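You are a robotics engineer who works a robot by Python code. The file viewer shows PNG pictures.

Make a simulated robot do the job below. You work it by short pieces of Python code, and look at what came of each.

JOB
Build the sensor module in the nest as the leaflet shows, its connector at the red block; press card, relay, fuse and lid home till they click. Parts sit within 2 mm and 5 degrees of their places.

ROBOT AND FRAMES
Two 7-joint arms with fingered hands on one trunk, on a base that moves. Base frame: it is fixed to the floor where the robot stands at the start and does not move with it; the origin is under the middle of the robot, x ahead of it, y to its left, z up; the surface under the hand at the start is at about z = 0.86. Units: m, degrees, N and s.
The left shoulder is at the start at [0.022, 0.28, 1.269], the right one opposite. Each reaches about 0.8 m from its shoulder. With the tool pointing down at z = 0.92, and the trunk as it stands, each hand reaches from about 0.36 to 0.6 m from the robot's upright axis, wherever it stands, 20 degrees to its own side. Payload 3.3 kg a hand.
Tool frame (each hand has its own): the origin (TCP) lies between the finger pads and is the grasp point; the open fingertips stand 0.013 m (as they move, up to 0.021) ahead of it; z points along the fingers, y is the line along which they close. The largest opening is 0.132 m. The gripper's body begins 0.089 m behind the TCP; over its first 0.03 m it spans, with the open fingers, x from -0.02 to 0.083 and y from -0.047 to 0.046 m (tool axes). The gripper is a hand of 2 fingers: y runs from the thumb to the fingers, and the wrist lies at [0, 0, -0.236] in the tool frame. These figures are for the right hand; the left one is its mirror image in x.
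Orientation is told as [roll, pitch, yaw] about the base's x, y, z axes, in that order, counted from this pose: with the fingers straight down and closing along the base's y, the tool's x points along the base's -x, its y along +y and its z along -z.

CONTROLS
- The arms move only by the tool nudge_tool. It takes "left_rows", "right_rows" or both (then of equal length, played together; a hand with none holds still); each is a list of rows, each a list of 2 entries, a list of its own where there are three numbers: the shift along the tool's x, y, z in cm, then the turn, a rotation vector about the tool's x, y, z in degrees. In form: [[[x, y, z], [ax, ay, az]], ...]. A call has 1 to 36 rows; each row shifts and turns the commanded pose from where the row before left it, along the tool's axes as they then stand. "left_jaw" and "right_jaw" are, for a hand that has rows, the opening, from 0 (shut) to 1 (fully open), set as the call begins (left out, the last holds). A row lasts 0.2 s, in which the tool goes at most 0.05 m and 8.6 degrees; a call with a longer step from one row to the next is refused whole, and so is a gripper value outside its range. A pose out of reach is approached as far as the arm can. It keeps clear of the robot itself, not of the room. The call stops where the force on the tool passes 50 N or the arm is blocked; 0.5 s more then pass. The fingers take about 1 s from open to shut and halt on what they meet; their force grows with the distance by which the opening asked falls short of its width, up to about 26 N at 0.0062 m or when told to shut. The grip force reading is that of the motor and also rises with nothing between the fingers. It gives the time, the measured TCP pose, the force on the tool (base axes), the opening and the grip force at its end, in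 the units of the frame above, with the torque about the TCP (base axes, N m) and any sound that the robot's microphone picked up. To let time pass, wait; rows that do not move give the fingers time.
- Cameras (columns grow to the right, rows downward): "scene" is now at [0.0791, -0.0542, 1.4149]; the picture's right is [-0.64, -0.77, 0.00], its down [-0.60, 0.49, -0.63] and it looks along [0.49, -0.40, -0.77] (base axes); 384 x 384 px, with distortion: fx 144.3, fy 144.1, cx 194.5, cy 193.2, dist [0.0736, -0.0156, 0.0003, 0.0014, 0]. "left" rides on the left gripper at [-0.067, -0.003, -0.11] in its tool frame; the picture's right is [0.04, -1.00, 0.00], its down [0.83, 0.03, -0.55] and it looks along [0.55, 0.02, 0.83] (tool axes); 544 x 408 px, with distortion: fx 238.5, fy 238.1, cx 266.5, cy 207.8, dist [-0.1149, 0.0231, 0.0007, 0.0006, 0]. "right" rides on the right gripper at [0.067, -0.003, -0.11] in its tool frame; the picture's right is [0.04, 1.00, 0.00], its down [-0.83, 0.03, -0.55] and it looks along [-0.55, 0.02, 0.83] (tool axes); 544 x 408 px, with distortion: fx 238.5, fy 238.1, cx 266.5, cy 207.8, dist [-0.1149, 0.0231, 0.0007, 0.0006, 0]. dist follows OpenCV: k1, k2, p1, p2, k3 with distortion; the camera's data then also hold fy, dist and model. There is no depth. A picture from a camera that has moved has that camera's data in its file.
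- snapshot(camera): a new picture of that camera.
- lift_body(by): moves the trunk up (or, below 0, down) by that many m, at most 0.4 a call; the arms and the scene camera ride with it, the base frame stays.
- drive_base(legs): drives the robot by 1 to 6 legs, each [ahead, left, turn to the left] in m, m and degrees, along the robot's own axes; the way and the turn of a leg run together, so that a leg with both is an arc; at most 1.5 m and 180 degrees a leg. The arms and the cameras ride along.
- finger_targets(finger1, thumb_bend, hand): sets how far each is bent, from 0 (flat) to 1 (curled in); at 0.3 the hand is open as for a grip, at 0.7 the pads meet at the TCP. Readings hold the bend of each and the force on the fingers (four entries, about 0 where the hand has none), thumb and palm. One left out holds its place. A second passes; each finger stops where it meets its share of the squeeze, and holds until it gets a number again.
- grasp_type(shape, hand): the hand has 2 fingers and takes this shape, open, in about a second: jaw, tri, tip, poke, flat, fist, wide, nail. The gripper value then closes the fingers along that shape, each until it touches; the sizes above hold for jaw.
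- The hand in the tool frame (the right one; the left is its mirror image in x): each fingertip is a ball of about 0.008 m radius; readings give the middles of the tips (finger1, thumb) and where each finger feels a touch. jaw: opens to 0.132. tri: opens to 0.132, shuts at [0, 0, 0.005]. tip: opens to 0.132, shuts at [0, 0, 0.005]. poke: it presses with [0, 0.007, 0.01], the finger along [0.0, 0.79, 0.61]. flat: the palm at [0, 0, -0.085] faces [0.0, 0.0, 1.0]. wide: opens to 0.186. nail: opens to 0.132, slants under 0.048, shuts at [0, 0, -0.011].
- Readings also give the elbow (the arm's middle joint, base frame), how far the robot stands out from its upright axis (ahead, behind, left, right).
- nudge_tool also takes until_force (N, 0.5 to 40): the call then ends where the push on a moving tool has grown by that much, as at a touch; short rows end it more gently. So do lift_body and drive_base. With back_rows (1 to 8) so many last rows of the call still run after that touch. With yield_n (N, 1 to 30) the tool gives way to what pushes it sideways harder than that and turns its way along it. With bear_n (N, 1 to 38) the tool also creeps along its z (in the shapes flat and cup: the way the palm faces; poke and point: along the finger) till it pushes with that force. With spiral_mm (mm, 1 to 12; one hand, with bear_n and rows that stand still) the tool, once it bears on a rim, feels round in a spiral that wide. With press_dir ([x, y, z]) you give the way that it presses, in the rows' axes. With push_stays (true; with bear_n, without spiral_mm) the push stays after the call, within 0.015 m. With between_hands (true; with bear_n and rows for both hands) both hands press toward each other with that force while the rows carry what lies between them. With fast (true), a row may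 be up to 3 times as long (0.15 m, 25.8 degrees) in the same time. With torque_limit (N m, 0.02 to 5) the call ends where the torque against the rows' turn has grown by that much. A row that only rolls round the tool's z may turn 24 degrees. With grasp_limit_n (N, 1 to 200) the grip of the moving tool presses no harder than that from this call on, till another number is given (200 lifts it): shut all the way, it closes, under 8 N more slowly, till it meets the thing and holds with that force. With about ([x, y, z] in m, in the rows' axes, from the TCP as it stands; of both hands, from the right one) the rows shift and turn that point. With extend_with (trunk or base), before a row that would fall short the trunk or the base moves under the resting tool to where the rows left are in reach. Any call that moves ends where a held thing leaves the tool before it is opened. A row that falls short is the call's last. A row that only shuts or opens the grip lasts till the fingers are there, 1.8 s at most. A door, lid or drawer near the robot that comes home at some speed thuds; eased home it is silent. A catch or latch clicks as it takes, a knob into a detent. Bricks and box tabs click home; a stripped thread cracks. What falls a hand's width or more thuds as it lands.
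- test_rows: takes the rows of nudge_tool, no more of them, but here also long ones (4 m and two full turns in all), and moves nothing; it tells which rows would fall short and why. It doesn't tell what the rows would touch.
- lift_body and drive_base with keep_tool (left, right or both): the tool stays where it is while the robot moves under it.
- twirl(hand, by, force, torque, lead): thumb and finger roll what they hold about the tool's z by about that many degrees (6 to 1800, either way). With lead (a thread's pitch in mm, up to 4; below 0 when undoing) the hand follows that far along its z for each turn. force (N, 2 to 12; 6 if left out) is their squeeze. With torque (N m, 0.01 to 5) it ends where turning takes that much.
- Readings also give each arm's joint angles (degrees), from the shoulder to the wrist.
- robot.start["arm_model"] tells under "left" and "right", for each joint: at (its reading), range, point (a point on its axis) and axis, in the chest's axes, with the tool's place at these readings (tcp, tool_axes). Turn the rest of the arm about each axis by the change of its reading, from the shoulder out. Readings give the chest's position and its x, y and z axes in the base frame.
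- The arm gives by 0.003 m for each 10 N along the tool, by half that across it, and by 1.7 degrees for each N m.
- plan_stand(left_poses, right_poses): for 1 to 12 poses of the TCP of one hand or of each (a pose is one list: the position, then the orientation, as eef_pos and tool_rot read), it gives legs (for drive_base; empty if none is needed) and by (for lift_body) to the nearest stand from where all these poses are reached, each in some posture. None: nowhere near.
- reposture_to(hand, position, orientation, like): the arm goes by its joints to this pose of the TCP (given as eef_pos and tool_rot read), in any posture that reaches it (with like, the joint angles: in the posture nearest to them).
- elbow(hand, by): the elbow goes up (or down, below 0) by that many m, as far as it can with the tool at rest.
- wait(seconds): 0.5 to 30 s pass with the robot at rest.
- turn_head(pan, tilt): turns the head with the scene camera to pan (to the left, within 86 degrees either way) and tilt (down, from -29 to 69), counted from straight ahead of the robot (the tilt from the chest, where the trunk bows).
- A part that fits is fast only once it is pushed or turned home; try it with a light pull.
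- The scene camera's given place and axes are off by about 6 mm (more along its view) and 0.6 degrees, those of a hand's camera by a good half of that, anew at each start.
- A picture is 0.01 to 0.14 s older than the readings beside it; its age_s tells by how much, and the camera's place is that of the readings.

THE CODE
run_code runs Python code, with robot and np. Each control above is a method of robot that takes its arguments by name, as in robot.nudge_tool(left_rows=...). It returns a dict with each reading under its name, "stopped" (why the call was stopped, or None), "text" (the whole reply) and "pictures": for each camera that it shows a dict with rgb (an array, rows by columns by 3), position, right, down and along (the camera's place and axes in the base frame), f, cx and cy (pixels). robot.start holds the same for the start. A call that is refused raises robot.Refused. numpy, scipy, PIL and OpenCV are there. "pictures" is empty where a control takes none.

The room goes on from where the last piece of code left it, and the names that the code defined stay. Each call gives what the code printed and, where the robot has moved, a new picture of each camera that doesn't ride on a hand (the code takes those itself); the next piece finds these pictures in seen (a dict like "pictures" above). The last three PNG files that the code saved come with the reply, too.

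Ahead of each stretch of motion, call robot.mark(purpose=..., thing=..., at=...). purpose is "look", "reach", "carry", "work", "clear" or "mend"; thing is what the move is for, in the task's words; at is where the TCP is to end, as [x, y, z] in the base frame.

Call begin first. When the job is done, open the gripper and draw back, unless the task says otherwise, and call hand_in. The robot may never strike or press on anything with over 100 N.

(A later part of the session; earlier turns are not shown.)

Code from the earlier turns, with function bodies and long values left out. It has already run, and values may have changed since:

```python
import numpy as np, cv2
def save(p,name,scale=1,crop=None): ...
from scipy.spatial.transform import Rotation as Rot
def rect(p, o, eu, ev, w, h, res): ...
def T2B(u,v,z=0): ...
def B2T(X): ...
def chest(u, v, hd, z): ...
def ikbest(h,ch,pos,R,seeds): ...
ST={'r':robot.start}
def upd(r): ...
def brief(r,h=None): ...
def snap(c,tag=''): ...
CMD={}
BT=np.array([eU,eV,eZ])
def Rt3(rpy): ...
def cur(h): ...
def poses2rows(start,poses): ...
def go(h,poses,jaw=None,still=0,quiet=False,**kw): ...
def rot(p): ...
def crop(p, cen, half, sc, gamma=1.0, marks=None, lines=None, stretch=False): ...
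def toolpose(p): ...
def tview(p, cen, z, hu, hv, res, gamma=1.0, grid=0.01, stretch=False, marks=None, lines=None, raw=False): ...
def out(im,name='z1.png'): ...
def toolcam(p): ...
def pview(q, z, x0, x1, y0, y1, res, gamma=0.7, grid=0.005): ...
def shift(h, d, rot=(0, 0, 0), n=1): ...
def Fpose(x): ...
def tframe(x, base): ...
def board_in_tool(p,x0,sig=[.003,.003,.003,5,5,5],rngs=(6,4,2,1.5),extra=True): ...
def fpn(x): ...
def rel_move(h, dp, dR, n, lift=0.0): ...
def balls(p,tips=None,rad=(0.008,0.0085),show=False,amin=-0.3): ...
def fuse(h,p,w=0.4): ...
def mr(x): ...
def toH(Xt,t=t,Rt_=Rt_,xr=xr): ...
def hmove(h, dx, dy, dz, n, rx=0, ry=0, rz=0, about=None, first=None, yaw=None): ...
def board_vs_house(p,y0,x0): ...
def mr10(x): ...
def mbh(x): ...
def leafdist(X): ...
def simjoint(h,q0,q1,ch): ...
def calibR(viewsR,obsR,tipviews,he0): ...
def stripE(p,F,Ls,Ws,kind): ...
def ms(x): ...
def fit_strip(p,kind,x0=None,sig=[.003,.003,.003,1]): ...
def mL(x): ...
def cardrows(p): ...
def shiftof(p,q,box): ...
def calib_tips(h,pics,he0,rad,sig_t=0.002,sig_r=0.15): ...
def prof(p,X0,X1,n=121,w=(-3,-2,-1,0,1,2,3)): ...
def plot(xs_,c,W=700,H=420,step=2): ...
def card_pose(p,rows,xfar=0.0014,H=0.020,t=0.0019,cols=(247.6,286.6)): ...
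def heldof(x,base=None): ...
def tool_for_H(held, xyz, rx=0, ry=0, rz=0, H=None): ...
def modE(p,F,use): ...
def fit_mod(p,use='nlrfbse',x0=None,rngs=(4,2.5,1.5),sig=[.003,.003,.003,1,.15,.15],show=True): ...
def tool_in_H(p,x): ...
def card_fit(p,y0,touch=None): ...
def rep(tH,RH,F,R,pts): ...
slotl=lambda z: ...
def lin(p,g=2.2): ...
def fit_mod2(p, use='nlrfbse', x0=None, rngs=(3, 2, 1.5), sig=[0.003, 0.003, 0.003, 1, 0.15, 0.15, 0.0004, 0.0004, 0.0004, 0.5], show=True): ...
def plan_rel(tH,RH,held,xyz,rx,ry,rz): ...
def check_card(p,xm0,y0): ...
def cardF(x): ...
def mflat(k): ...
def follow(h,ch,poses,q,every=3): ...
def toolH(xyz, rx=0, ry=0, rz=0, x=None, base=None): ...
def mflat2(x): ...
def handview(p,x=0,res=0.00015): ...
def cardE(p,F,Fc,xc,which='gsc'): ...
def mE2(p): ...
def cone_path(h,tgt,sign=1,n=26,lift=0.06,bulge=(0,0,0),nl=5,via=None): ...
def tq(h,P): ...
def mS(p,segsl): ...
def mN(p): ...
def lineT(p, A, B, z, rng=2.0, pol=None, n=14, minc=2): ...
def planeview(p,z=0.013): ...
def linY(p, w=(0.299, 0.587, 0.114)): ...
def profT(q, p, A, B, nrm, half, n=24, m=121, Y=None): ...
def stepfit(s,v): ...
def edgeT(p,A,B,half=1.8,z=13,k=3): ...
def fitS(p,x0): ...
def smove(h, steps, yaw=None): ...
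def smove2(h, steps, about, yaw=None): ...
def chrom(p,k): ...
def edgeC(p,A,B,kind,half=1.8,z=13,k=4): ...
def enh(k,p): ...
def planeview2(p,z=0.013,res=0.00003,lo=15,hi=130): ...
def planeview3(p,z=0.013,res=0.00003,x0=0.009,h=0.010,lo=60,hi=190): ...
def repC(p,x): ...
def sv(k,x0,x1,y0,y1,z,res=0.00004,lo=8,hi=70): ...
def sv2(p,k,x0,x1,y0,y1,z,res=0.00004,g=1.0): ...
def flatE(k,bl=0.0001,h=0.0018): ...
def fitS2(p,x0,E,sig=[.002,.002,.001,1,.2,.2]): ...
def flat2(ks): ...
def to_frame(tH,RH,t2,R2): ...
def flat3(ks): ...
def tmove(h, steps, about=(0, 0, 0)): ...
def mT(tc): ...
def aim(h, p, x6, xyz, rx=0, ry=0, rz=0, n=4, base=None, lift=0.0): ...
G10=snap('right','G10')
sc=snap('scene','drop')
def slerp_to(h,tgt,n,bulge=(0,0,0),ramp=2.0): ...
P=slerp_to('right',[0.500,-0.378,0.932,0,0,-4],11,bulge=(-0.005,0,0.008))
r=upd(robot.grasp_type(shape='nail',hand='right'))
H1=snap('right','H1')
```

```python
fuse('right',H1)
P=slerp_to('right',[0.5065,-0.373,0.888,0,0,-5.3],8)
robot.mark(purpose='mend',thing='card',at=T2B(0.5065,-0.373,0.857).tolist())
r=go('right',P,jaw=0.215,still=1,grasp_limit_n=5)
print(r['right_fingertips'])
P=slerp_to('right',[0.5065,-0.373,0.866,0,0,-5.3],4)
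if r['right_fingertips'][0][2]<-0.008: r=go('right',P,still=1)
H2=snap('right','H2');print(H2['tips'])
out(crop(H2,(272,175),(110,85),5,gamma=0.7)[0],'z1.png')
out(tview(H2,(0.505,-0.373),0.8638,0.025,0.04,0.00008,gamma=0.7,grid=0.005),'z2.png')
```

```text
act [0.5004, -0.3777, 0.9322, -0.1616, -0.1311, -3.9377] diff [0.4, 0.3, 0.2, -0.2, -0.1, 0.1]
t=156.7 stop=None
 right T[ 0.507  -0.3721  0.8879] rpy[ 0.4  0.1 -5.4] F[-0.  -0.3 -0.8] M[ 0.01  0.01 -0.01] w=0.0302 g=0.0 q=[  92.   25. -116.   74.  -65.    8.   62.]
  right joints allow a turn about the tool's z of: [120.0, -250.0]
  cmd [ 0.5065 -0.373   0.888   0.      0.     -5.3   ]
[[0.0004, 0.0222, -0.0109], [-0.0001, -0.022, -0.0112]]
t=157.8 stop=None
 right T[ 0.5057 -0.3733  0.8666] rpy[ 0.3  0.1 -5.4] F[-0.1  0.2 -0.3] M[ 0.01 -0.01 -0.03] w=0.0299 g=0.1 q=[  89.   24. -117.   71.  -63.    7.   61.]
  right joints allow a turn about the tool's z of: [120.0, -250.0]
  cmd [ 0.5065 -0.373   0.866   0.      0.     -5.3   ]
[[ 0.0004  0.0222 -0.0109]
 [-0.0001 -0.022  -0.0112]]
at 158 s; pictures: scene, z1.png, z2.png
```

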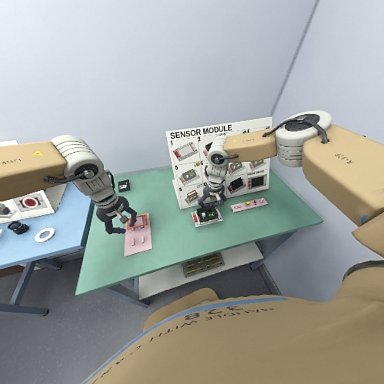

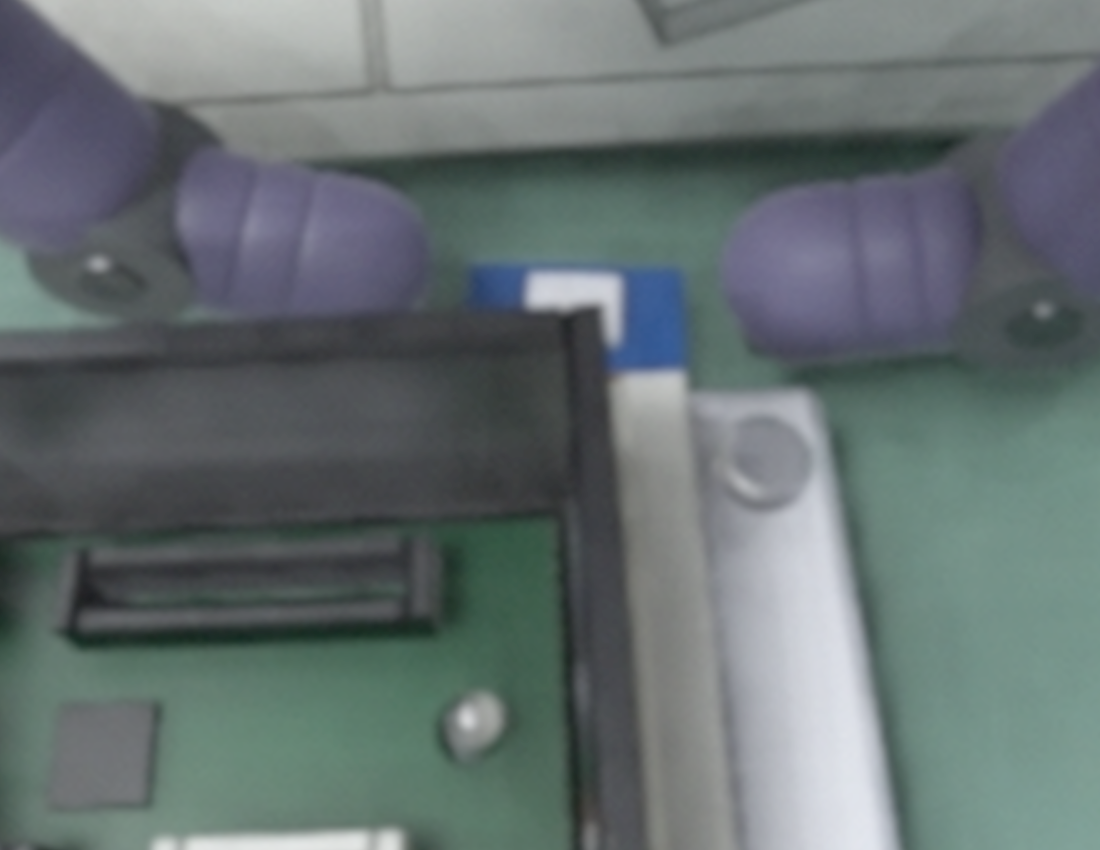

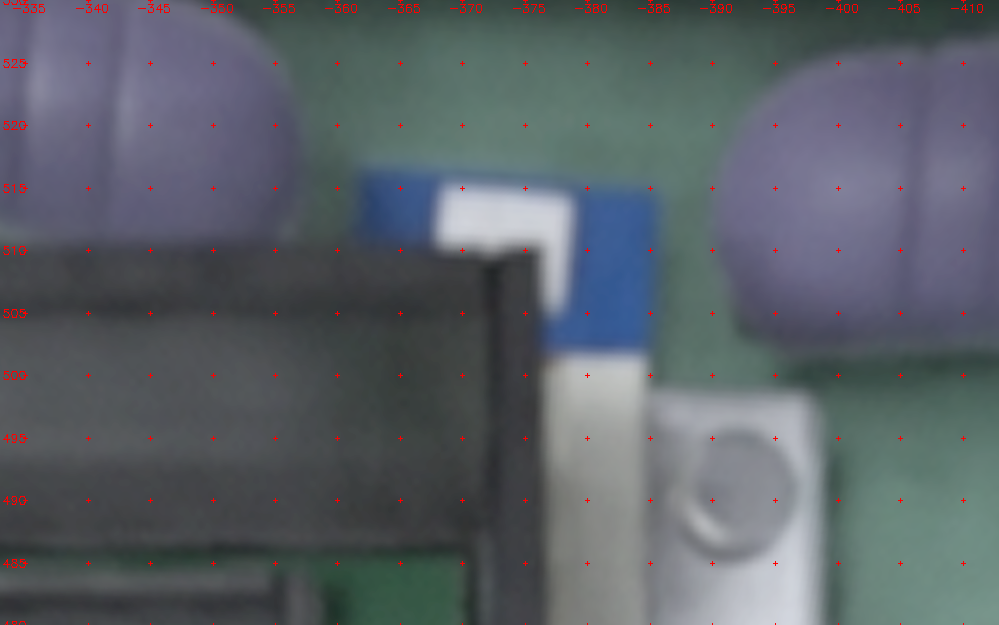

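```python
def pv(p,z,x0=0.010,x1=-0.016,y0=-0.026,y1=0.026,res=0.00005,gamma=0.65,step=2):
    tc=toolcam(p);im=rect(tc,[x0,y0,z],[0,1,0],[-1,0,0],y1-y0,x0-x1,res).copy();im=(255*(im/255.)**gamma).astype(np.uint8)
    ys=np.arange(np.ceil(y0*1000/step),np.floor(y1*1000/step)+1)*step;xs=np.arange(np.ceil(x1*1000/step),np.floor(x0*1000/step)+1)*step
    for y in ys:
        cv2.putText(im,'%d'%y,(int((y/1000-y0)/res)-8,12),0,0.35,(255,0,0),1)
        for x in xs: cv2.drawMarker(im,(int((y/1000-y0)/res),int((x0-x/1000)/res)),(255,0,0),cv2.MARKER_CROSS,3,1)
    for x in xs: cv2.putText(im,'%d'%x,(2,int((x0-x/1000)/res)+4),0,0.35,(255,0,0),1)
    return im
o=balls(H2)
out(pv(H2,0.0025),'z1.png')
# side view: the plane x=+5 mm of the tool (near edge of the nails)
tc=toolcam(H2);res=0.00007
im=rect(tc,[0.005,-0.055,-0.035],[0,1,0],[0,0,1],0.11,0.04,res);im=(255*(im/255.)**0.55).astype(np.uint8).copy()
for y in range(-55,56,5):
    cv2.putText(im,'%d'%y,(int((y/1000+0.055)/res)-8,12),0,0.35,(255,0,0),1)
    for z in range(-35,6,5): cv2.drawMarker(im,(int((y/1000+0.055)/res),int((z/1000+0.035)/res)),(255,0,0),cv2.MARKER_CROSS,3,1)
for z in range(-35,6,5): cv2.putText(im,'%d'%z,(2,int((z/1000+0.035)/res)+4),0,0.35,(255,0,0),1)
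out(im,'z2.png')
```

```text
H2 balls y,z,r [[22.6, -10.3, 8.5], [-23.1, -11.2, 8.6]] read [[22.2, -10.9], [-22.0, -11.2]]
at 158 s; pictures: z1.png, z2.png
```

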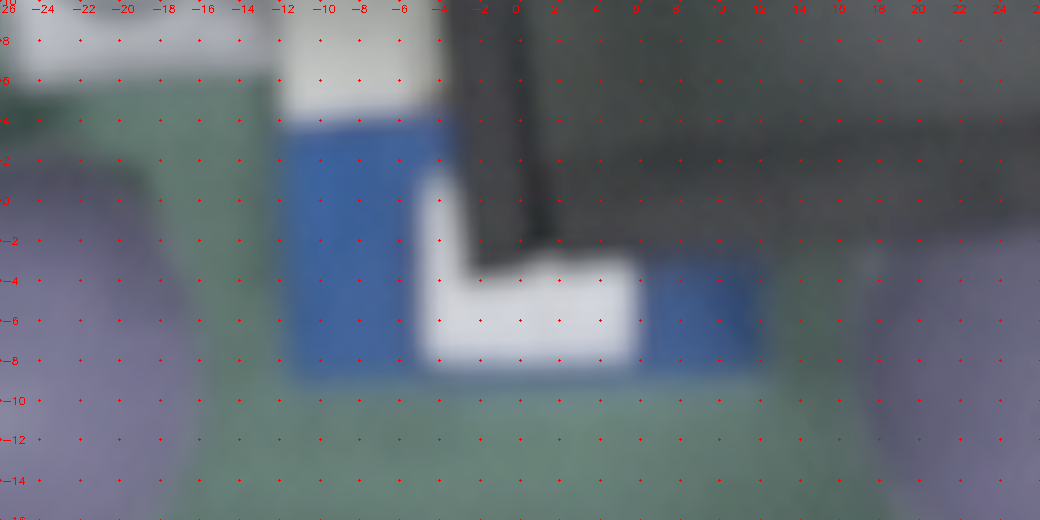

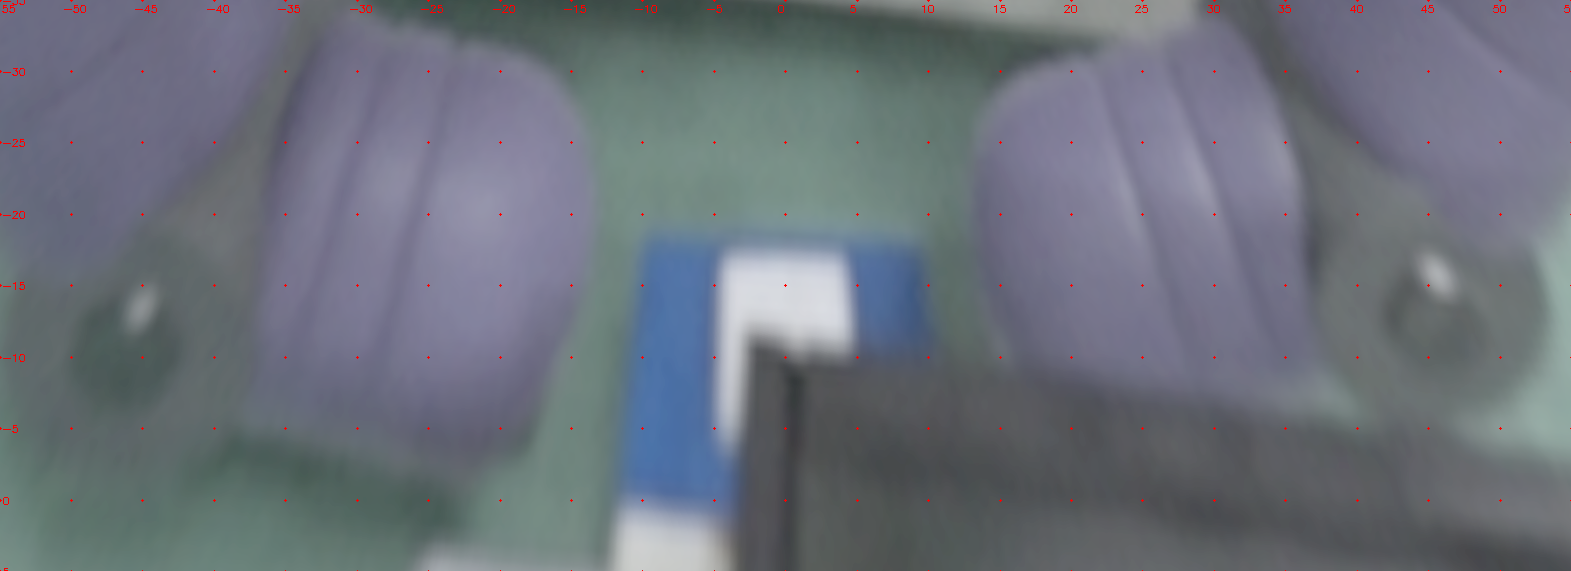

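```python
r=go('right',tmove('right',[[-0.4,0.3,3.5],[-0.6,0.4,6.0]]),quiet=True)
r=go('right',[],still=4,bear_n=4)
print(r['right_fingertips'],r['right_finger forces'])
H3=snap('right','H3');o=balls(H3)
out(pv(H3,-0.0063),'z1.png')
```

```text
t=159.5 stop=None
 right T[ 0.507  -0.3721  0.8564] rpy[ 0.4  0.  -5.4] F[ 0.4 -1.1  4.5] M[-0.06  0.    0.  ] w=0.0300 g=0.0 q=[  87.   23. -117.   70.  -62.    7.   60.]
  left_mean force: [0.3, 0.29, -0.36]
  right_mean force: [-0.06, -0.06, 1.51]
  right_touch: [[0.0005, 0.0185, -0.0029], [0.0004, -0.0226, -0.0026]]
  right joints allow a turn about the tool's z of: [130.0, -250.0]
  cmd [ 0.507  -0.3721  0.8564  0.4     0.     -5.4   ]
[[0.0004, 0.0222, -0.0109], [0.0001, -0.023, -0.0122]] [1.6, 0.0, 0.1, 0.0, 2.3, 0.0]
H3 balls y,z,r [[21.8, -11.5, 7.7], [-22.8, -11.4, 8.5]] read [[22.2, -10.9], [-23.0, -12.2]]
at 160 s; pictures: scene, z1.png
```

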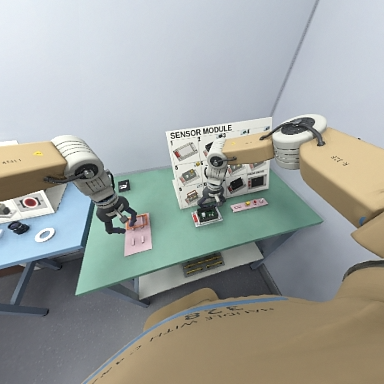

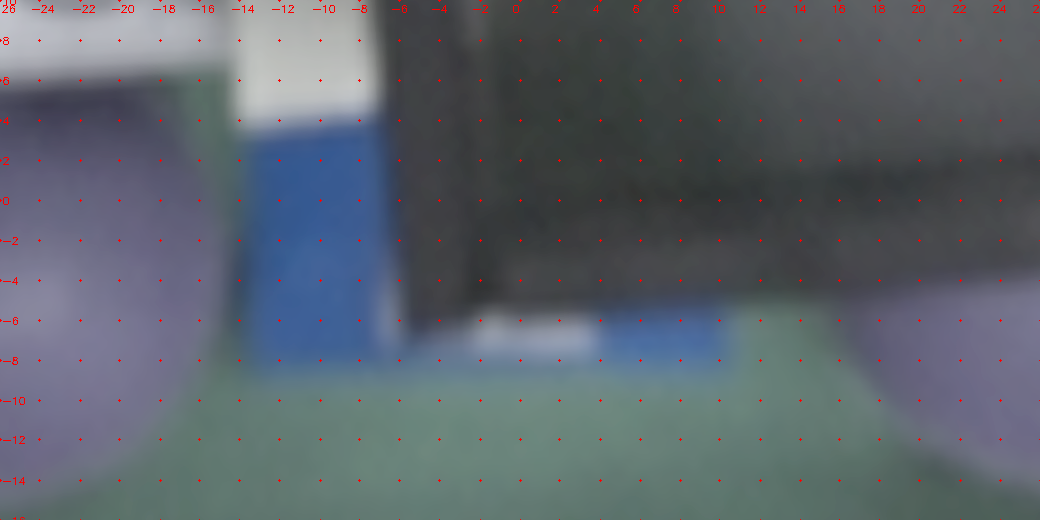

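```python
r=go('right',[],jaw=0.0,still=5,bear_n=4.5,grasp_limit_n=5)
print(r['right_fingertips'],r['right_finger forces'])
H4=snap('right','H4');o=balls(H4)
out(pv(H4,-0.0063),'z1.png')
```

```text
t=160.7 stop=None
 right T[ 0.5067 -0.3699  0.8559] rpy[ 0.4  0.  -5.4] F[-0.1  0.3  3.6] M[-0.01  0.01  0.03] w=0.0198 g=5.1 q=[  87.   23. -117.   70.  -62.    7.   60.]
  left_mean force: [-0.44, 0.2, -0.07]
  right_mean force: [0.0, -0.07, 4.16]
  right_touch: [[-0.0005, 0.0104, -0.0073], [0.0009, -0.013, -0.0065]]
  right joints allow a turn about the tool's z of: [130.0, -250.0]
  cmd [ 0.5067 -0.3699  0.8559  0.4     0.     -5.4   ]
[[-0.0003, 0.0159, -0.0103], [-0.0008, -0.0188, -0.0109]] [4.6, 0.0, 0.1, 0.0, 4.3, 0.1]
H4 balls y,z,r [[16.5, -11.2, 8.0], [-19.2, -11.4, 8.6]] read [[15.9, -10.3], [-18.8, -10.9]]
at 161 s; pictures: scene, z1.png
```

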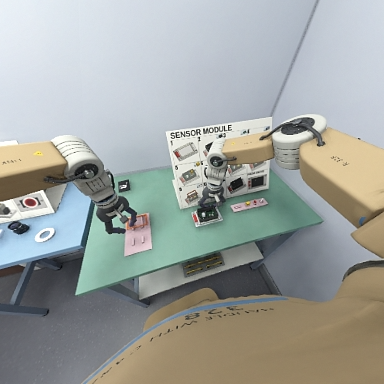

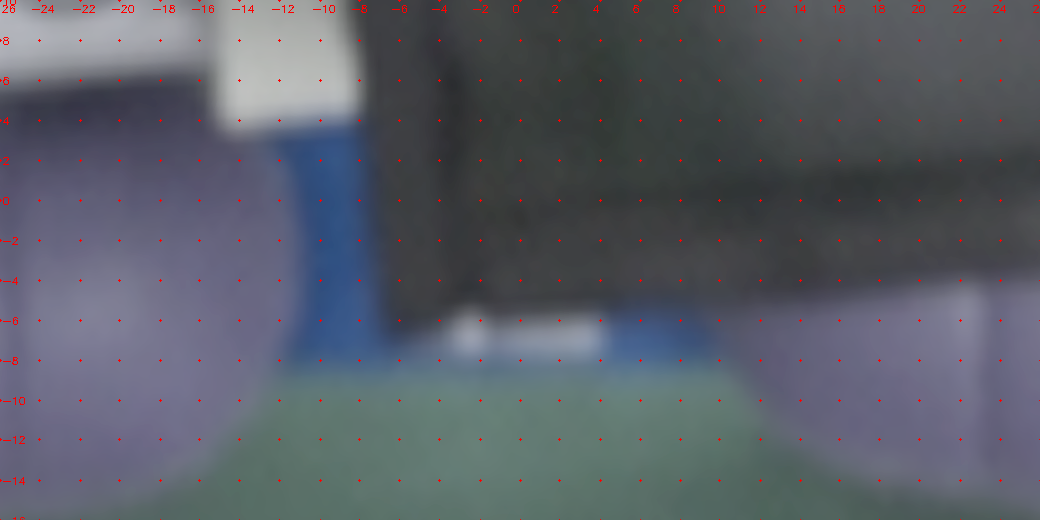

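```python
r=go('right',[],jaw=0.0,still=4,bear_n=9,grasp_limit_n=9)
print(r['right_fingertips'],r['right_finger forces'])
H5=snap('right','H5');o=balls(H5)
out(pv(H5,-0.0063),'z1.png')
```

```text
t=161.7 stop=None
 right T[ 0.5067 -0.37    0.8554] rpy[ 0.4 -0.1 -5.5] F[-0.2  0.5  8.6] M[-0.05 -0.   -0.04] w=0.0200 g=5.2 q=[  87.   23. -117.   69.  -62.    7.   60.]
  left_mean force: [-0.09, 0.0, -0.02]
  right_mean force: [0.05, 0.19, 7.26]
  right_touch: [[-0.0004, 0.0108, -0.0079], [-0.0001, -0.0143, -0.0066]]
  right joints allow a turn about the tool's z of: [130.0, -250.0]
  cmd [ 0.5067 -0.37    0.8554  0.4    -0.1    -5.5   ]
[[-0.0002, 0.0158, -0.0112], [-0.0008, -0.0188, -0.0109]] [7.2, 0.0, 0.0, 0.0, 7.4, 0.0]
H5 balls y,z,r [[16.9, -12.1, 8.0], [-18.9, -12.0, 8.5]] read [[15.8, -11.2], [-18.8, -10.9]]
at 162 s; pictures: scene, z1.png
```

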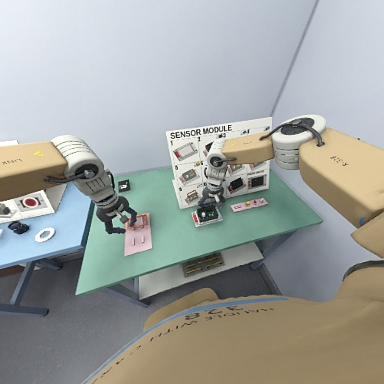

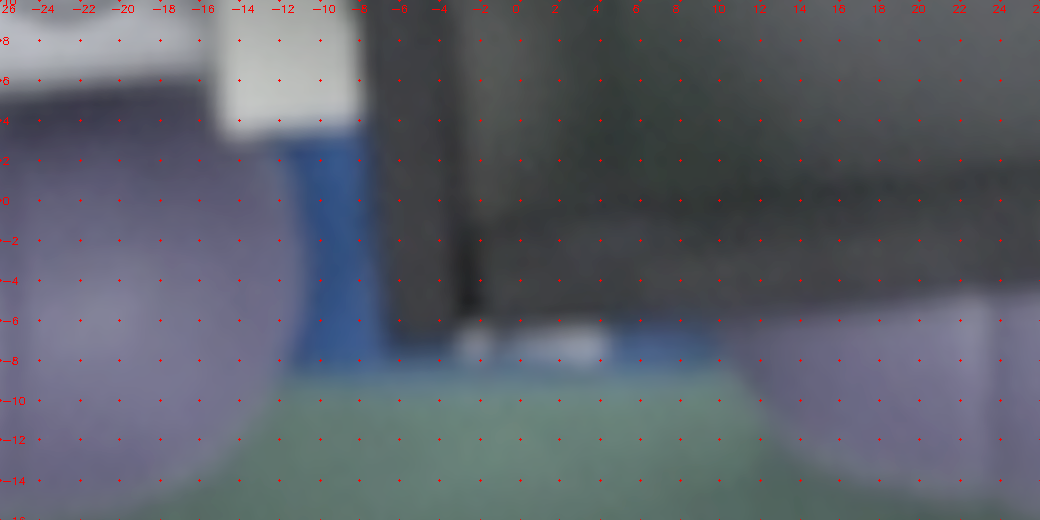

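```python
r=go('right',[],still=6,bear_n=1.2)
print(r['right_fingertips'],r['right_finger forces'])
H6=snap('right','H6');o=balls(H6)
out(pv(H6,-0.0055),'z1.png')
```

```text
t=163.2 stop=None
 right T[ 0.5069 -0.3704  0.8571] rpy[ 0.3  0.1 -5.4] F[-1.   1.2  2.6] M[-0.02  0.   -0.04] w=0.0190 g=5.0 q=[  87.   23. -117.   69.  -62.    7.   60.]
  left_mean force: [0.02, 0.02, -0.14]
  right_mean force: [0.23, 0.16, 3.72]
  right_touch: [[0.0005, 0.0114, -0.0066], [0.0, -0.0129, -0.0062]]
  right joints allow a turn about the tool's z of: [130.0, -250.0]
  cmd [ 0.5069 -0.3704  0.8571  0.3     0.1    -5.4   ]
[[-0.0002, 0.0158, -0.0112], [0.0, -0.0184, -0.012]] [5.0, 0.0, 0.1, 0.0, 3.4, 0.0]
H6 balls y,z,r [[15.4, -11.0, 8.1], [-18.5, -11.7, 8.6]] read [[15.8, -11.2], [-18.4, -12.0]]
at 163 s; pictures: scene, z1.png
```

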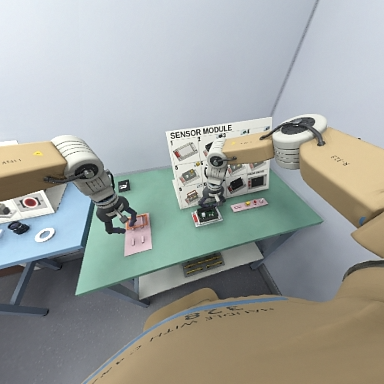

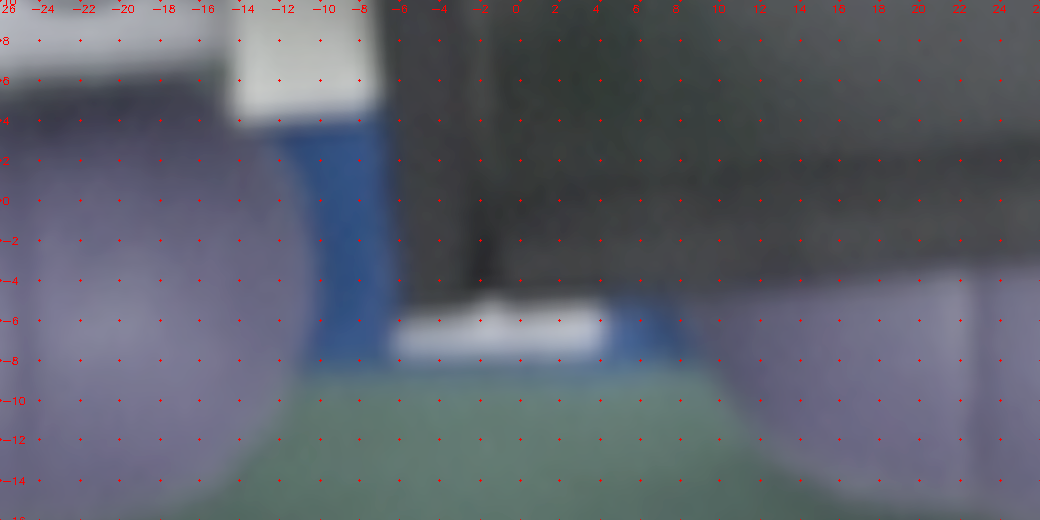

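```python
r=go('right',tmove('right',[[0,0,-0.6],[0,0,-1.2],[0,0,-1.9],[0,0,-2.8],[-0.3,0,-4.5],[-0.6,0,-7]]),still=2)
print(r['right_fingertips'],r['right_finger forces'])
H7=snap('right','H7');o=balls(H7)
out(pv(H7,-0.0055),'z1.png')
```

```text
t=164.9 stop=None
 right T[ 0.508  -0.3724  0.8643] rpy[ 0.3  0.  -5.4] F[-0.1 -0.3  0.4] M[ 0.02  0.01 -0.05] w=0.0182 g=4.3 q=[  88.   23. -116.   70.  -63.    7.   60.]
  left_mean force: [-0.02, 0.17, 0.28]
  right_mean force: [0.18, -0.05, -0.49]
  right_touch: [[0.0, 0.0102, -0.0049], [-0.0002, -0.0136, -0.0052]]
  right joints allow a turn about the tool's z of: [130.0, -250.0]
  cmd [ 0.5075 -0.3705  0.8641  0.3     0.1    -5.4   ]
[[0.0002, 0.0152, -0.0116], [-0.0004, -0.0186, -0.0117]] [4.8, 0.0, 0.1, 0.0, 4.2, 0.0]
H7 balls y,z,r [[15.2, -10.9, 8.1], [-18.8, -11.4, 8.7]] read [[15.2, -11.6], [-18.6, -11.7]]
at 165 s; pictures: scene, z1.png
```

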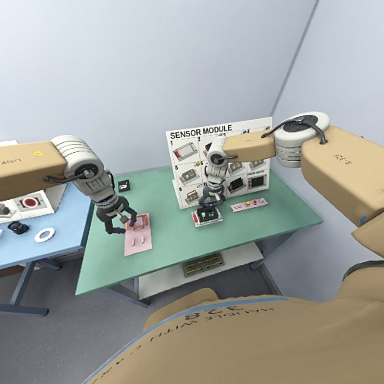

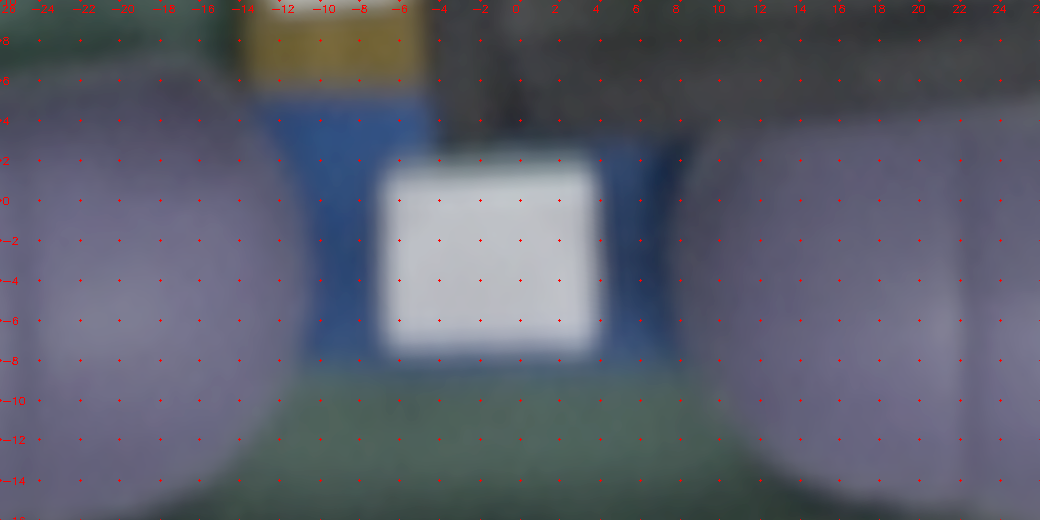

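```python
def chipfit(p,z,x0=(-7.5,1.8),y0=(-6.9,4.0)):
    tc=toolcam(p);o=[]
    for A,B,nr in [([x0[0],y0[0]+2.5],[x0[0],y0[1]-2.5],[1,0,0]),([x0[1],y0[0]+2.5],[x0[1],y0[1]-2.5],[1,0,0]),([x0[0]+2,y0[0]],[x0[1]-2,y0[0]],[0,1,0]),([x0[0]+2,y0[1]],[x0[1]-2,y0[1]],[0,1,0])]:
        A=np.r_[A,z]/1000;B=np.r_[B,z]/1000;s,v=profT(tc,p,A,B,nr,0.0018);d,w,c=stepfit(s,v);o.append((((A+B)/2+np.array(nr)*d)@np.array(nr))*1000)
    return np.round(o,2)
print(chipfit(H7,-5.5))
r=upd(robot.wait(seconds=2.0));brief(r,'right');print(r['right_fingertips'],r['right_finger forces'])
H8=snap('right','H8');o=balls(H8);print(chipfit(H8,-5.5))
out(pv(H8,-0.0055),'z1.png')
```

```text
[-7.01  1.11 -6.5   3.43]
t=166.9 stop=None
 right T[ 0.5076 -0.3723  0.8644] rpy[ 0.3  0.1 -5.4] F[-0.1 -0.3 -0.5] M[ 0.04 -0.01 -0.04] w=0.0127 g=0.1 q=[  88.   23. -116.   70.  -63.    7.   60.]
  left_mean force: [0.03, -0.18, 0.19]
  right_mean force: [0.05, 0.13, -0.06]
[[0.0002, 0.0103, -0.0128], [0.0006, -0.0155, -0.0133]] [0.0, 0.1, 0.0, 0.0, 0.0, 0.1]
H8 balls y,z,r [[10.3, -13.8, 7.9], [-13.5, -11.7, 8.6]] read [[10.3, -12.8], [-15.5, -13.3]]
[-7.27  1.68 26.47  5.11]
at 167 s; pictures: scene, z1.png
```

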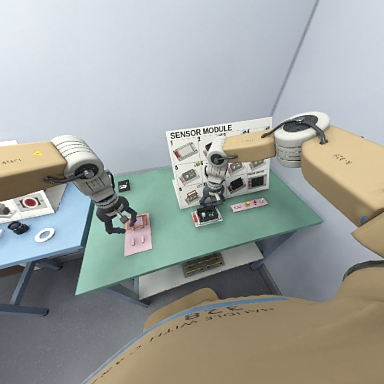

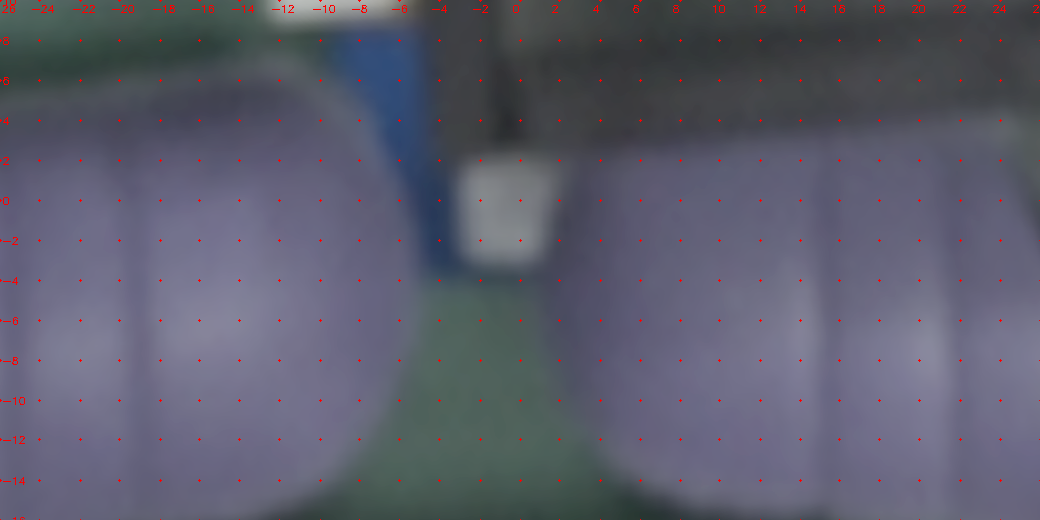

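```python
r=go('right',tmove('right',[[0,0,-1],[0,0,-2]]),jaw=0.215,still=2)
print(r['right_fingertips'],r['right_finger forces'])
H9=snap('right','H9');o=balls(H9)
t,R=toolpose(H9);zc=(t[2]+H9['tcp'][2])/2-0.8638;print(zc)
out(pv(H9,zc),'z1.png')
```

```text
t=168.2 stop=None
 right T[ 0.5077 -0.3717  0.8659] rpy[ 0.3  0.  -5.4] F[-0.1 -0.  -0.3] M[ 0.03 -0.02  0.01] w=0.0258 g=0.1 q=[  88.   23. -116.   71.  -63.    7.   60.]
  left_mean force: [-0.04, -0.13, -0.19]
  right_mean force: [0.07, -0.17, -0.13]
  right joints allow a turn about the tool's z of: [120.0, -250.0]
  cmd [ 0.5075 -0.3705  0.8661  0.3     0.1    -5.4   ]
[[0.0002, 0.0224, -0.0101], [-0.0002, -0.0232, -0.0105]] [0.0, 0.0, 0.0, 0.0, 0.0, 0.0]
H9 balls y,z,r [[21.4, -9.8, 8.0], [-22.9, -10.8, 8.6]] read [[22.4, -10.1], [-23.2, -10.5]]
0.0020890959414561205
at 168 s; pictures: scene, z1.png
```

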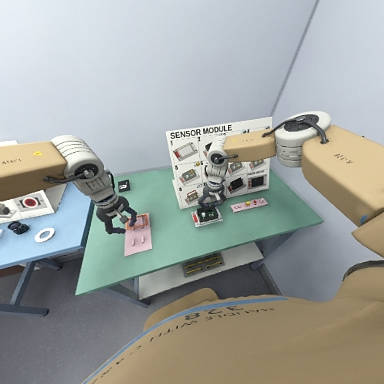

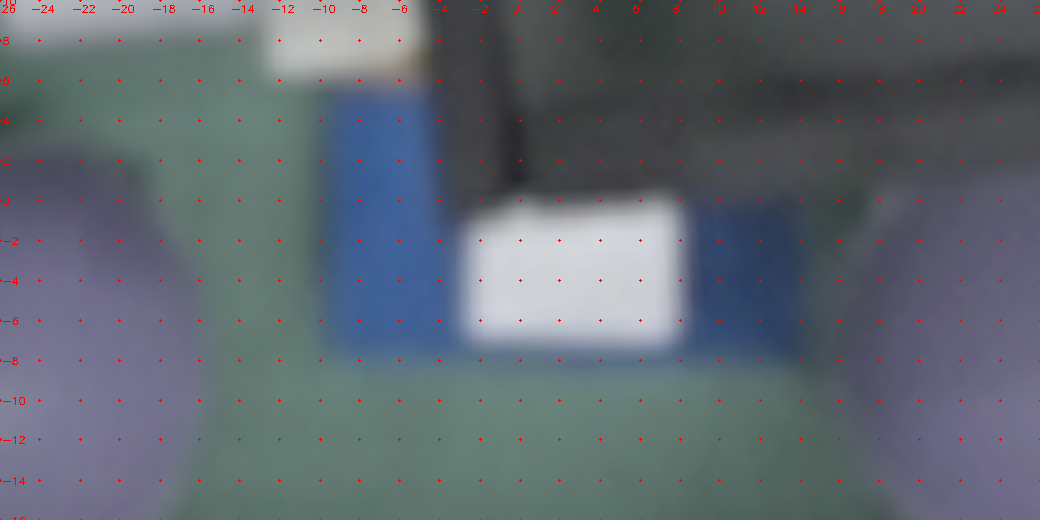

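```python
r=go('right',tmove('right',[[0.8,2.0,1.0,0,0,-0.7],[1.2,2.9,4.5,0,0,-1.2],[1.2,2.9,8.0,0,0,-1.2]]),quiet=True)
r=go('right',[],still=3,bear_n=11)
print(r['right_fingertips'],r['right_finger forces'])
H10=snap('right','H10');o=balls(H10)
out(pv(H10,-0.0068),'z1.png')
```

```text
t=170.4 stop=None
 right T[ 0.507  -0.3682  0.8564] rpy[ 0.2  0.  -4.1] F[-3.  -1.7 12.5] M[-0.07 -0.04 -0.01] w=0.0297 g=0.0 q=[  87.   22. -117.   68.  -62.    7.   59.]
  left_mean force: [0.2, -0.08, 0.02]
  right_mean force: [-1.64, -0.55, 8.2]
  right_touch: [[0.0001, 0.0183, -0.0039], [-0.0003, -0.023, -0.0037]]
  right joints allow a turn about the tool's z of: [130.0, -240.0]
  cmd [ 0.507  -0.3682  0.8564  0.2     0.     -4.1   ]
[[0.0, 0.0216, -0.0129], [-0.0006, -0.0232, -0.0122]] [4.5, 0.0, 0.0, 0.0, 7.1, 0.1]
H10 balls y,z,r [[21.9, -11.8, 8.0], [-22.9, -11.5, 8.9]] read [[21.6, -12.9], [-23.2, -12.2]]
at 170 s; pictures: scene, z1.png
```

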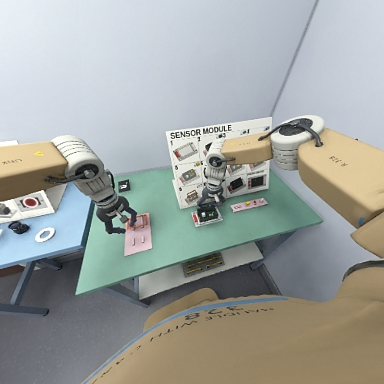

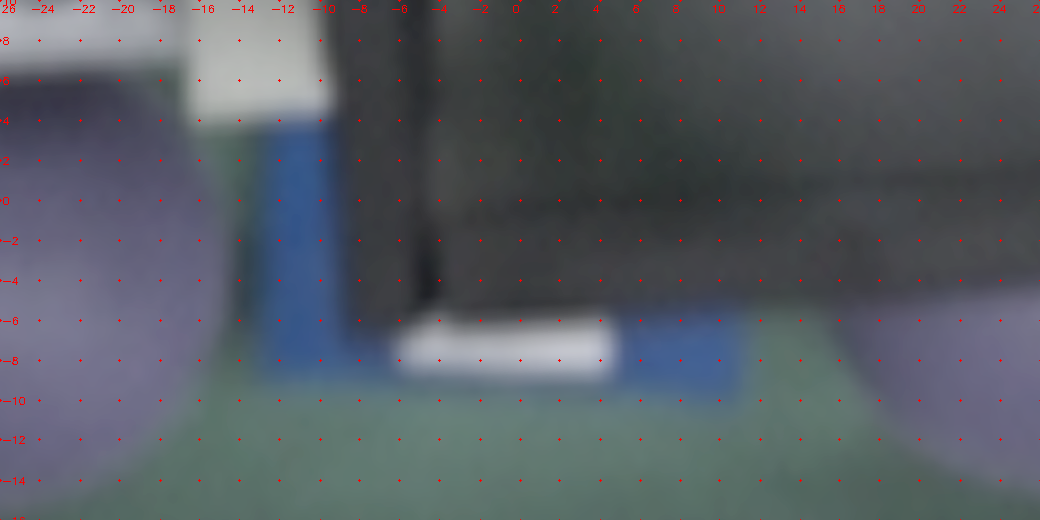

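```python
r=go('right',[],jaw=0.0,still=5,bear_n=13,grasp_limit_n=15)
print(r['right_fingertips'],r['right_finger forces'])
H11=snap('right','H11');o=balls(H11)
out(pv(H11,-0.0068),'z1.png')
```

```text
t=171.6 stop=None
 right T[ 0.5081 -0.3679  0.8544] rpy[ 0.3 -0.1 -4.1] F[-1.  -0.2 10.8] M[-0.03  0.04  0.01] w=0.0223 g=5.5 q=[  87.   22. -117.   68.  -62.    7.   59.]
  left_mean force: [-0.17, 0.15, 0.07]
  right_mean force: [-0.61, -0.34, 11.04]
  right_touch: [[0.0003, 0.0132, -0.0066], [0.0001, -0.0164, -0.0075]]
  right joints allow a turn about the tool's z of: [130.0, -240.0]
  cmd [ 0.5081 -0.3679  0.8544  0.3    -0.1    -4.1   ]
[[0.0002, 0.0174, -0.0135], [0.0001, -0.0188, -0.0134]] [7.2, 0.0, 0.1, 0.0, 9.1, 0.0]
H11 balls y,z,r [[16.8, -12.4, 8.0], [-19.2, -12.7, 8.8]] read [[17.4, -13.5], [-18.8, -13.4]]
at 172 s; pictures: scene, z1.png
```

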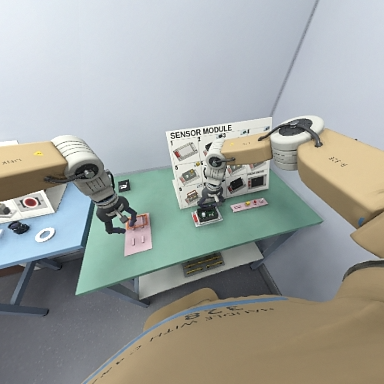

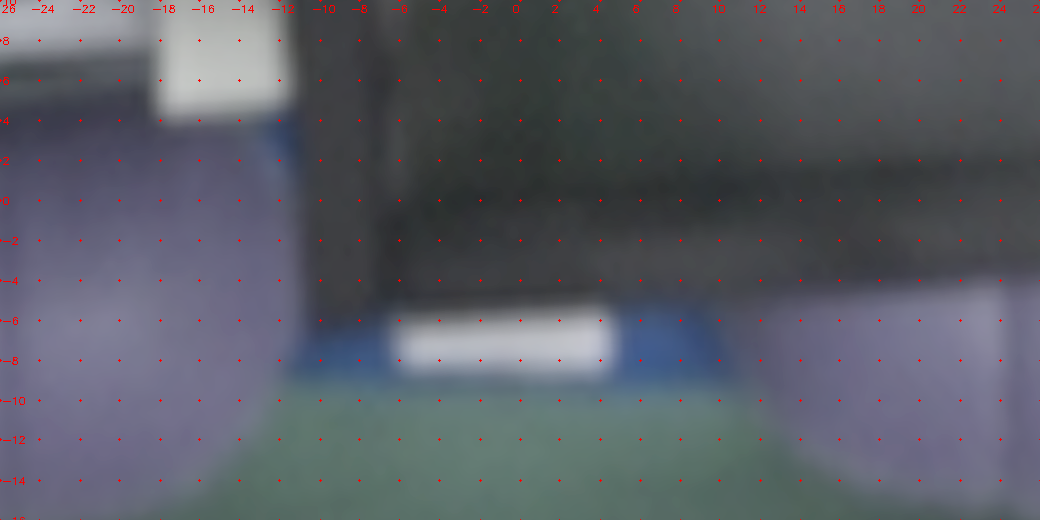

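```python
r=go('right',[],jaw=0.06,still=4,bear_n=9,grasp_limit_n=16)
print(r['right_fingertips'],r['right_finger forces'])
H12=snap('right','H12');o=balls(H12)
out(pv(H12,-0.0068),'z1.png')
```

```text
t=172.6 stop=None
 right T[ 0.5081 -0.3681  0.8546] rpy[ 0.3 -0.1 -4.1] F[1.2 0.2 9. ] M[-0.06 -0.04 -0.01] w=0.0221 g=5.6 q=[  87.   22. -117.   68.  -62.    7.   59.]
  left_mean force: [0.3, 0.09, -0.1]
  right_mean force: [-0.16, -0.78, 9.91]
  right_touch: [[-0.0001, 0.012, -0.0067], [0.0007, -0.0149, -0.0065]]
  right joints allow a turn about the tool's z of: [130.0, -240.0]
  cmd [ 0.5081 -0.3681  0.8546  0.3    -0.1    -4.1   ]
[[0.0004, 0.0165, -0.012], [0.0001, -0.0188, -0.0134]] [6.3, 0.0, 0.1, 0.0, 7.6, 0.0]
H12 balls y,z,r [[15.7, -11.8, 7.7], [-18.5, -12.9, 8.5]] read [[16.5, -12.0], [-18.8, -13.4]]
at 173 s; pictures: scene, z1.png
```

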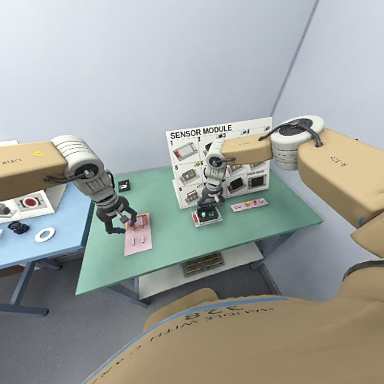

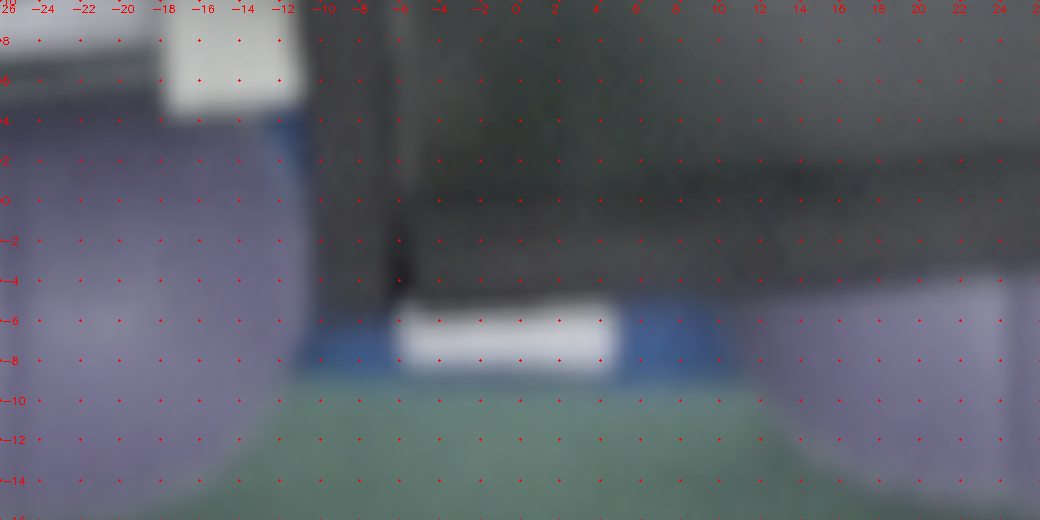

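```python
brief(ST['r']);print(cur('left'),ST['r']['chest position'],B2T(ST['r']['chest position']))
print([ (j['range']) for j in robot.start['arm_model']['left']['joints']] if 'joints' in robot.start['arm_model']['left'] else robot.start['arm_model']['left'])
```

```text
t=172.6 stop=None
 left T[ 0.4553 -0.0137  0.9337] rpy[  -0.1   -3.4 -145.8] F[-0.9 -0.5  1.2] M[-0.    0.01 -0.01] w=0.0149 g=0.1 q=[  96.   -2. -115.   63.  -69.   19.   95.]
 right T[ 0.5081 -0.3681  0.8546] rpy[ 0.3 -0.1 -4.1] F[1.2 0.2 9. ] M[-0.06 -0.04 -0.01] w=0.0221 g=5.6 q=[  87.   22. -117.   68.  -62.    7.   59.]
  left_mean force: [0.3, 0.09, -0.1]
  right_mean force: [-0.16, -0.78, 9.91]
  right_touch: [[-0.0001, 0.012, -0.0067], [0.0007, -0.0149, -0.0065]]
  right joints allow a turn about the tool's z of: [130.0, -240.0]
[   0.45600309   -0.01160136    0.93268836   -0.13178622   -3.45775497 -145.86988555] [-0.0059, -0.154, 1.2823] [ 0.03546929 -0.1499758   1.2823    ]
{'at': [140.31, -14.79, -94.81, 78.34, -81.37, 50.45, -84.93], 'range': [[-66.0, 170.0], [-23.0, 147.0], [-147.0, 147.0], [2.0, 144.0], [-84.0, 84.0], [-115.0, 115.0], [-172.0, 172.0]], 'point': [[0.0166, 0.2169, 0.0005], [0.0166, 0.2829, 0.0003], [0.0704, 0.2608, 0.0655], [0.1931, 0.1818, 0.2106], [0.2165, -0.0169, 0.2146], [0.2715, -0.0219, 0.1704], [0.2724, -0.022, 0.1154]], 'axis': [[0.0, -1.0, 0.0021], [-0.7713, 0.0014, 0.6365], [-0.6154, 0.2537, -0.7462], [0.7822, 0.0798, -0.6179], [-0.6224, 0.0537, -0.7809], [0.0886, 0.9961, -0.0022], [-0.0154, 0.0035, 0.9999]], 'slides': [False, False, False, False, False, False, False], 'tcp': [0.2751, -0.0227, -0.066], 'tool_axes': [[-0.9999, 0.0002, -0.0154], [0.0002, 1.0, -0.0035], [0.0154, -0.0035, -0.9999]]}
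at 173 s; pictures: none, as the robot has not moved
```

```python
qL=np.array(ST['r']['left_joint angles']);qR=np.array(ST['r']['right_joint angles'])
def Rtab(x,y,z): return BT.T@np.array([x,y,z],float).T
def Rlean(th,yaw):
    # hand of the given yaw, leaning toward the robot by th
    return BT.T@Rot.from_euler('y',-th,degrees=True).as_matrix()@BT@Rt3([0,0,yaw])
print((BT@Rlean(25,90)).round(2))
def reach(h,ch,uvz,R,seeds):
    s,q,el=ikbest(h,ch,T2B(*uvz),R,seeds);return round(s,1),np.round(q),B2T(el).round(2)
sL=[qL,qL+[0,0,0,0,0,0,-120],[100,10,-100,50,-50,20,-30]];sR=[qR,qR+[0,0,0,0,0,0,-60]]
for st in [(0.03,-0.15,5.4,1.28),(0.03,-0.24,-5,1.18),(0.03,-0.25,-10,1.18),(0.03,-0.28,0,1.17),(0.03,-0.22,-20,1.2),(0.026,-0.195,-28,1.22)]:
    ch=chest(*st);print(st)
    for nm,h,uvz,R,sd in [('L slot25','left',(0.463,-0.347,0.905),Rlean(25,90),sL),('L slot0','left',(0.471,-0.347,0.915),Rlean(0,90),sL),('R relay pick','right',(0.4665,-0.541,0.887),Rlean(0,0),sR),('R pipe pick','right',(0.4665,-0.614,0.89),Rlean(0,0),sR),('R relay sock','right',(0.447,-0.351,0.905),Rlean(0,0),sR),('R pipe sock','right',(0.471,-0.319,0.91),Rlean(0,0),sR)]:
        print('  ',nm,*reach(h,ch,uvz,R,sd))
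```

```text
[[-0.   -0.91  0.42]
 [-1.    0.   -0.  ]
 [-0.   -0.42 -0.91]]
(0.03, -0.15, 5.4, 1.28)
   L slot25 -103.2 [ 44. -21. -68.  62. -31. -73. -84.] [0.21 0.02 1.08]
   L slot0 -146.8 [ 79. -21. -95.  49. -65.  -8. -26.] [0.29 0.02 1.2 ]
   R relay pick 22.0 [  95.   50. -122.   83.  -62.    6.   39.] [ 0.3  -0.62  1.28]
   R pipe pick 21.0 [  97.   55. -126.   74.  -61.   11.   26.] [ 0.28 -0.64  1.28]
   R relay sock 23.4 [ 100.   25. -124.   96.  -60.    5.   75.] [ 0.36 -0.5   1.31]
   R pipe sock 23.7 [  99.   18. -123.   86.  -60.   10.   74.] [ 0.37 -0.47  1.31]
(0.03, -0.24, -5, 1.18)
   L slot25 -21.2 [ 97. -21. -98.  65. -80. -15.   0.] [ 0.32 -0.12  1.21]
   L slot0 -51.1 [ 110.  -21. -125.   57.  -58.   38.    1.] [ 0.32 -0.11  1.23]
   R relay pick 19.8 [ 110.   21. -127.   79.  -64.   23.   52.] [ 0.29 -0.63  1.26]
   R pipe pick 17.0 [ 110.   29. -128.   75.  -67.   23.   40.] [ 0.27 -0.67  1.25]
   R relay sock 18.3 [ 110.   -5. -119.   74.  -65.   27.   74.] [ 0.31 -0.5   1.27]
   R pipe sock 7.7 [ 105.  -15. -115.   49.  -76.   29.   60.] [ 0.3  -0.44  1.24]
(0.03, -0.25, -10, 1.18)
   L slot25 2.2 [ 100.  -21. -103.   67.  -82.  -10.    8.] [ 0.33 -0.15  1.22]
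   L slot0 -18.9 [ 110.  -21. -127.   53.  -59.   40.    0.] [ 0.33 -0.15  1.25]
   R relay pick 19.7 [ 108.   10. -127.   69.  -64.   28.   49.] [ 0.28 -0.61  1.25]
   R pipe pick 18.1 [ 107.   18. -129.   64.  -66.   29.   37.] [ 0.26 -0.65  1.25]
   R relay sock 8.3 [ 105.  -15. -113.   56.  -75.   26.   61.] [ 0.29 -0.48  1.24]
   R pipe sock -13.1 [ 110.  -21. -127.   53.  -61.   39.   69.] [ 0.28 -0.45  1.25]
(0.03, -0.28, 0, 1.17)
   L slot25 -11.8 [ 98. -21. -96.  66. -82. -15.  -3.] [ 0.31 -0.13  1.2 ]
   L slot0 -47.6 [ 107.  -21. -113.   50.  -72.   31.  -15.] [ 0.3  -0.13  1.25]
   R relay pick 20.1 [ 114.   24. -127.   89.  -63.   21.   63.] [ 0.31 -0.66  1.26]
   R pipe pick 17.9 [ 115.   34. -129.   88.  -66.   21.   52.] [ 0.29 -0.71  1.26]
   R relay sock 18.3 [ 113.   -5. -120.   77.  -63.   29.   83.] [ 0.32 -0.51  1.27]
   R pipe sock 8.6 [ 107.  -14. -116.   54.  -75.   31.   68.] [ 0.32 -0.46  1.24]
(0.03, -0.22, -20, 1.2)
   L slot25 6.1 [ 103.  -17. -113.   73.  -77.   -5.   21.] [ 0.36 -0.16  1.25]
   L slot0 3.4 [ 106.  -20. -130.   48.  -63.   41.    2.] [ 0.35 -0.17  1.25]
   R relay pick 7.7 [  96.  -12. -139.   28.  -67.   46.   28.] [ 0.25 -0.51  1.21]
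   R pipe pick -7.7 [  96.   -5. -140.   25.  -66.   47.   19.] [ 0.24 -0.56  1.21]
   R relay sock -15.4 [ 104.  -21. -120.   51.  -66.   31.   56.] [ 0.24 -0.46  1.25]
   R pipe sock -48.5 [ 101.  -21. -114.   46.  -73.   27.   51.] [ 0.24 -0.46  1.26]
(0.026, -0.195, -28, 1.22)
   L slot25 9.5 [ 102.  -14. -118.   76.  -74.   -4.   28.] [ 0.37 -0.17  1.26]
   L slot0 12.6 [ 102.  -10. -121.   52.  -70.   29.    2.] [ 0.39 -0.16  1.26]
   R relay pick -30.1 [  95.  -14. -140.   31.  -55.   43.   32.] [ 0.2  -0.51  1.22]
   R pipe pick -45.5 [  97.   -6. -140.   37.  -51.   42.   31.] [ 0.2  -0.52  1.21]
   R relay sock -53.6 [  95.  -21. -109.   43.  -76.   19.   39.] [ 0.2  -0.46  1.26]
   R pipe sock -78.0 [ 101.  -21. -119.   54.  -63.   27.   53.] [ 0.21 -0.46  1.23]
at 173 s; pictures: none, as the robot has not moved
```

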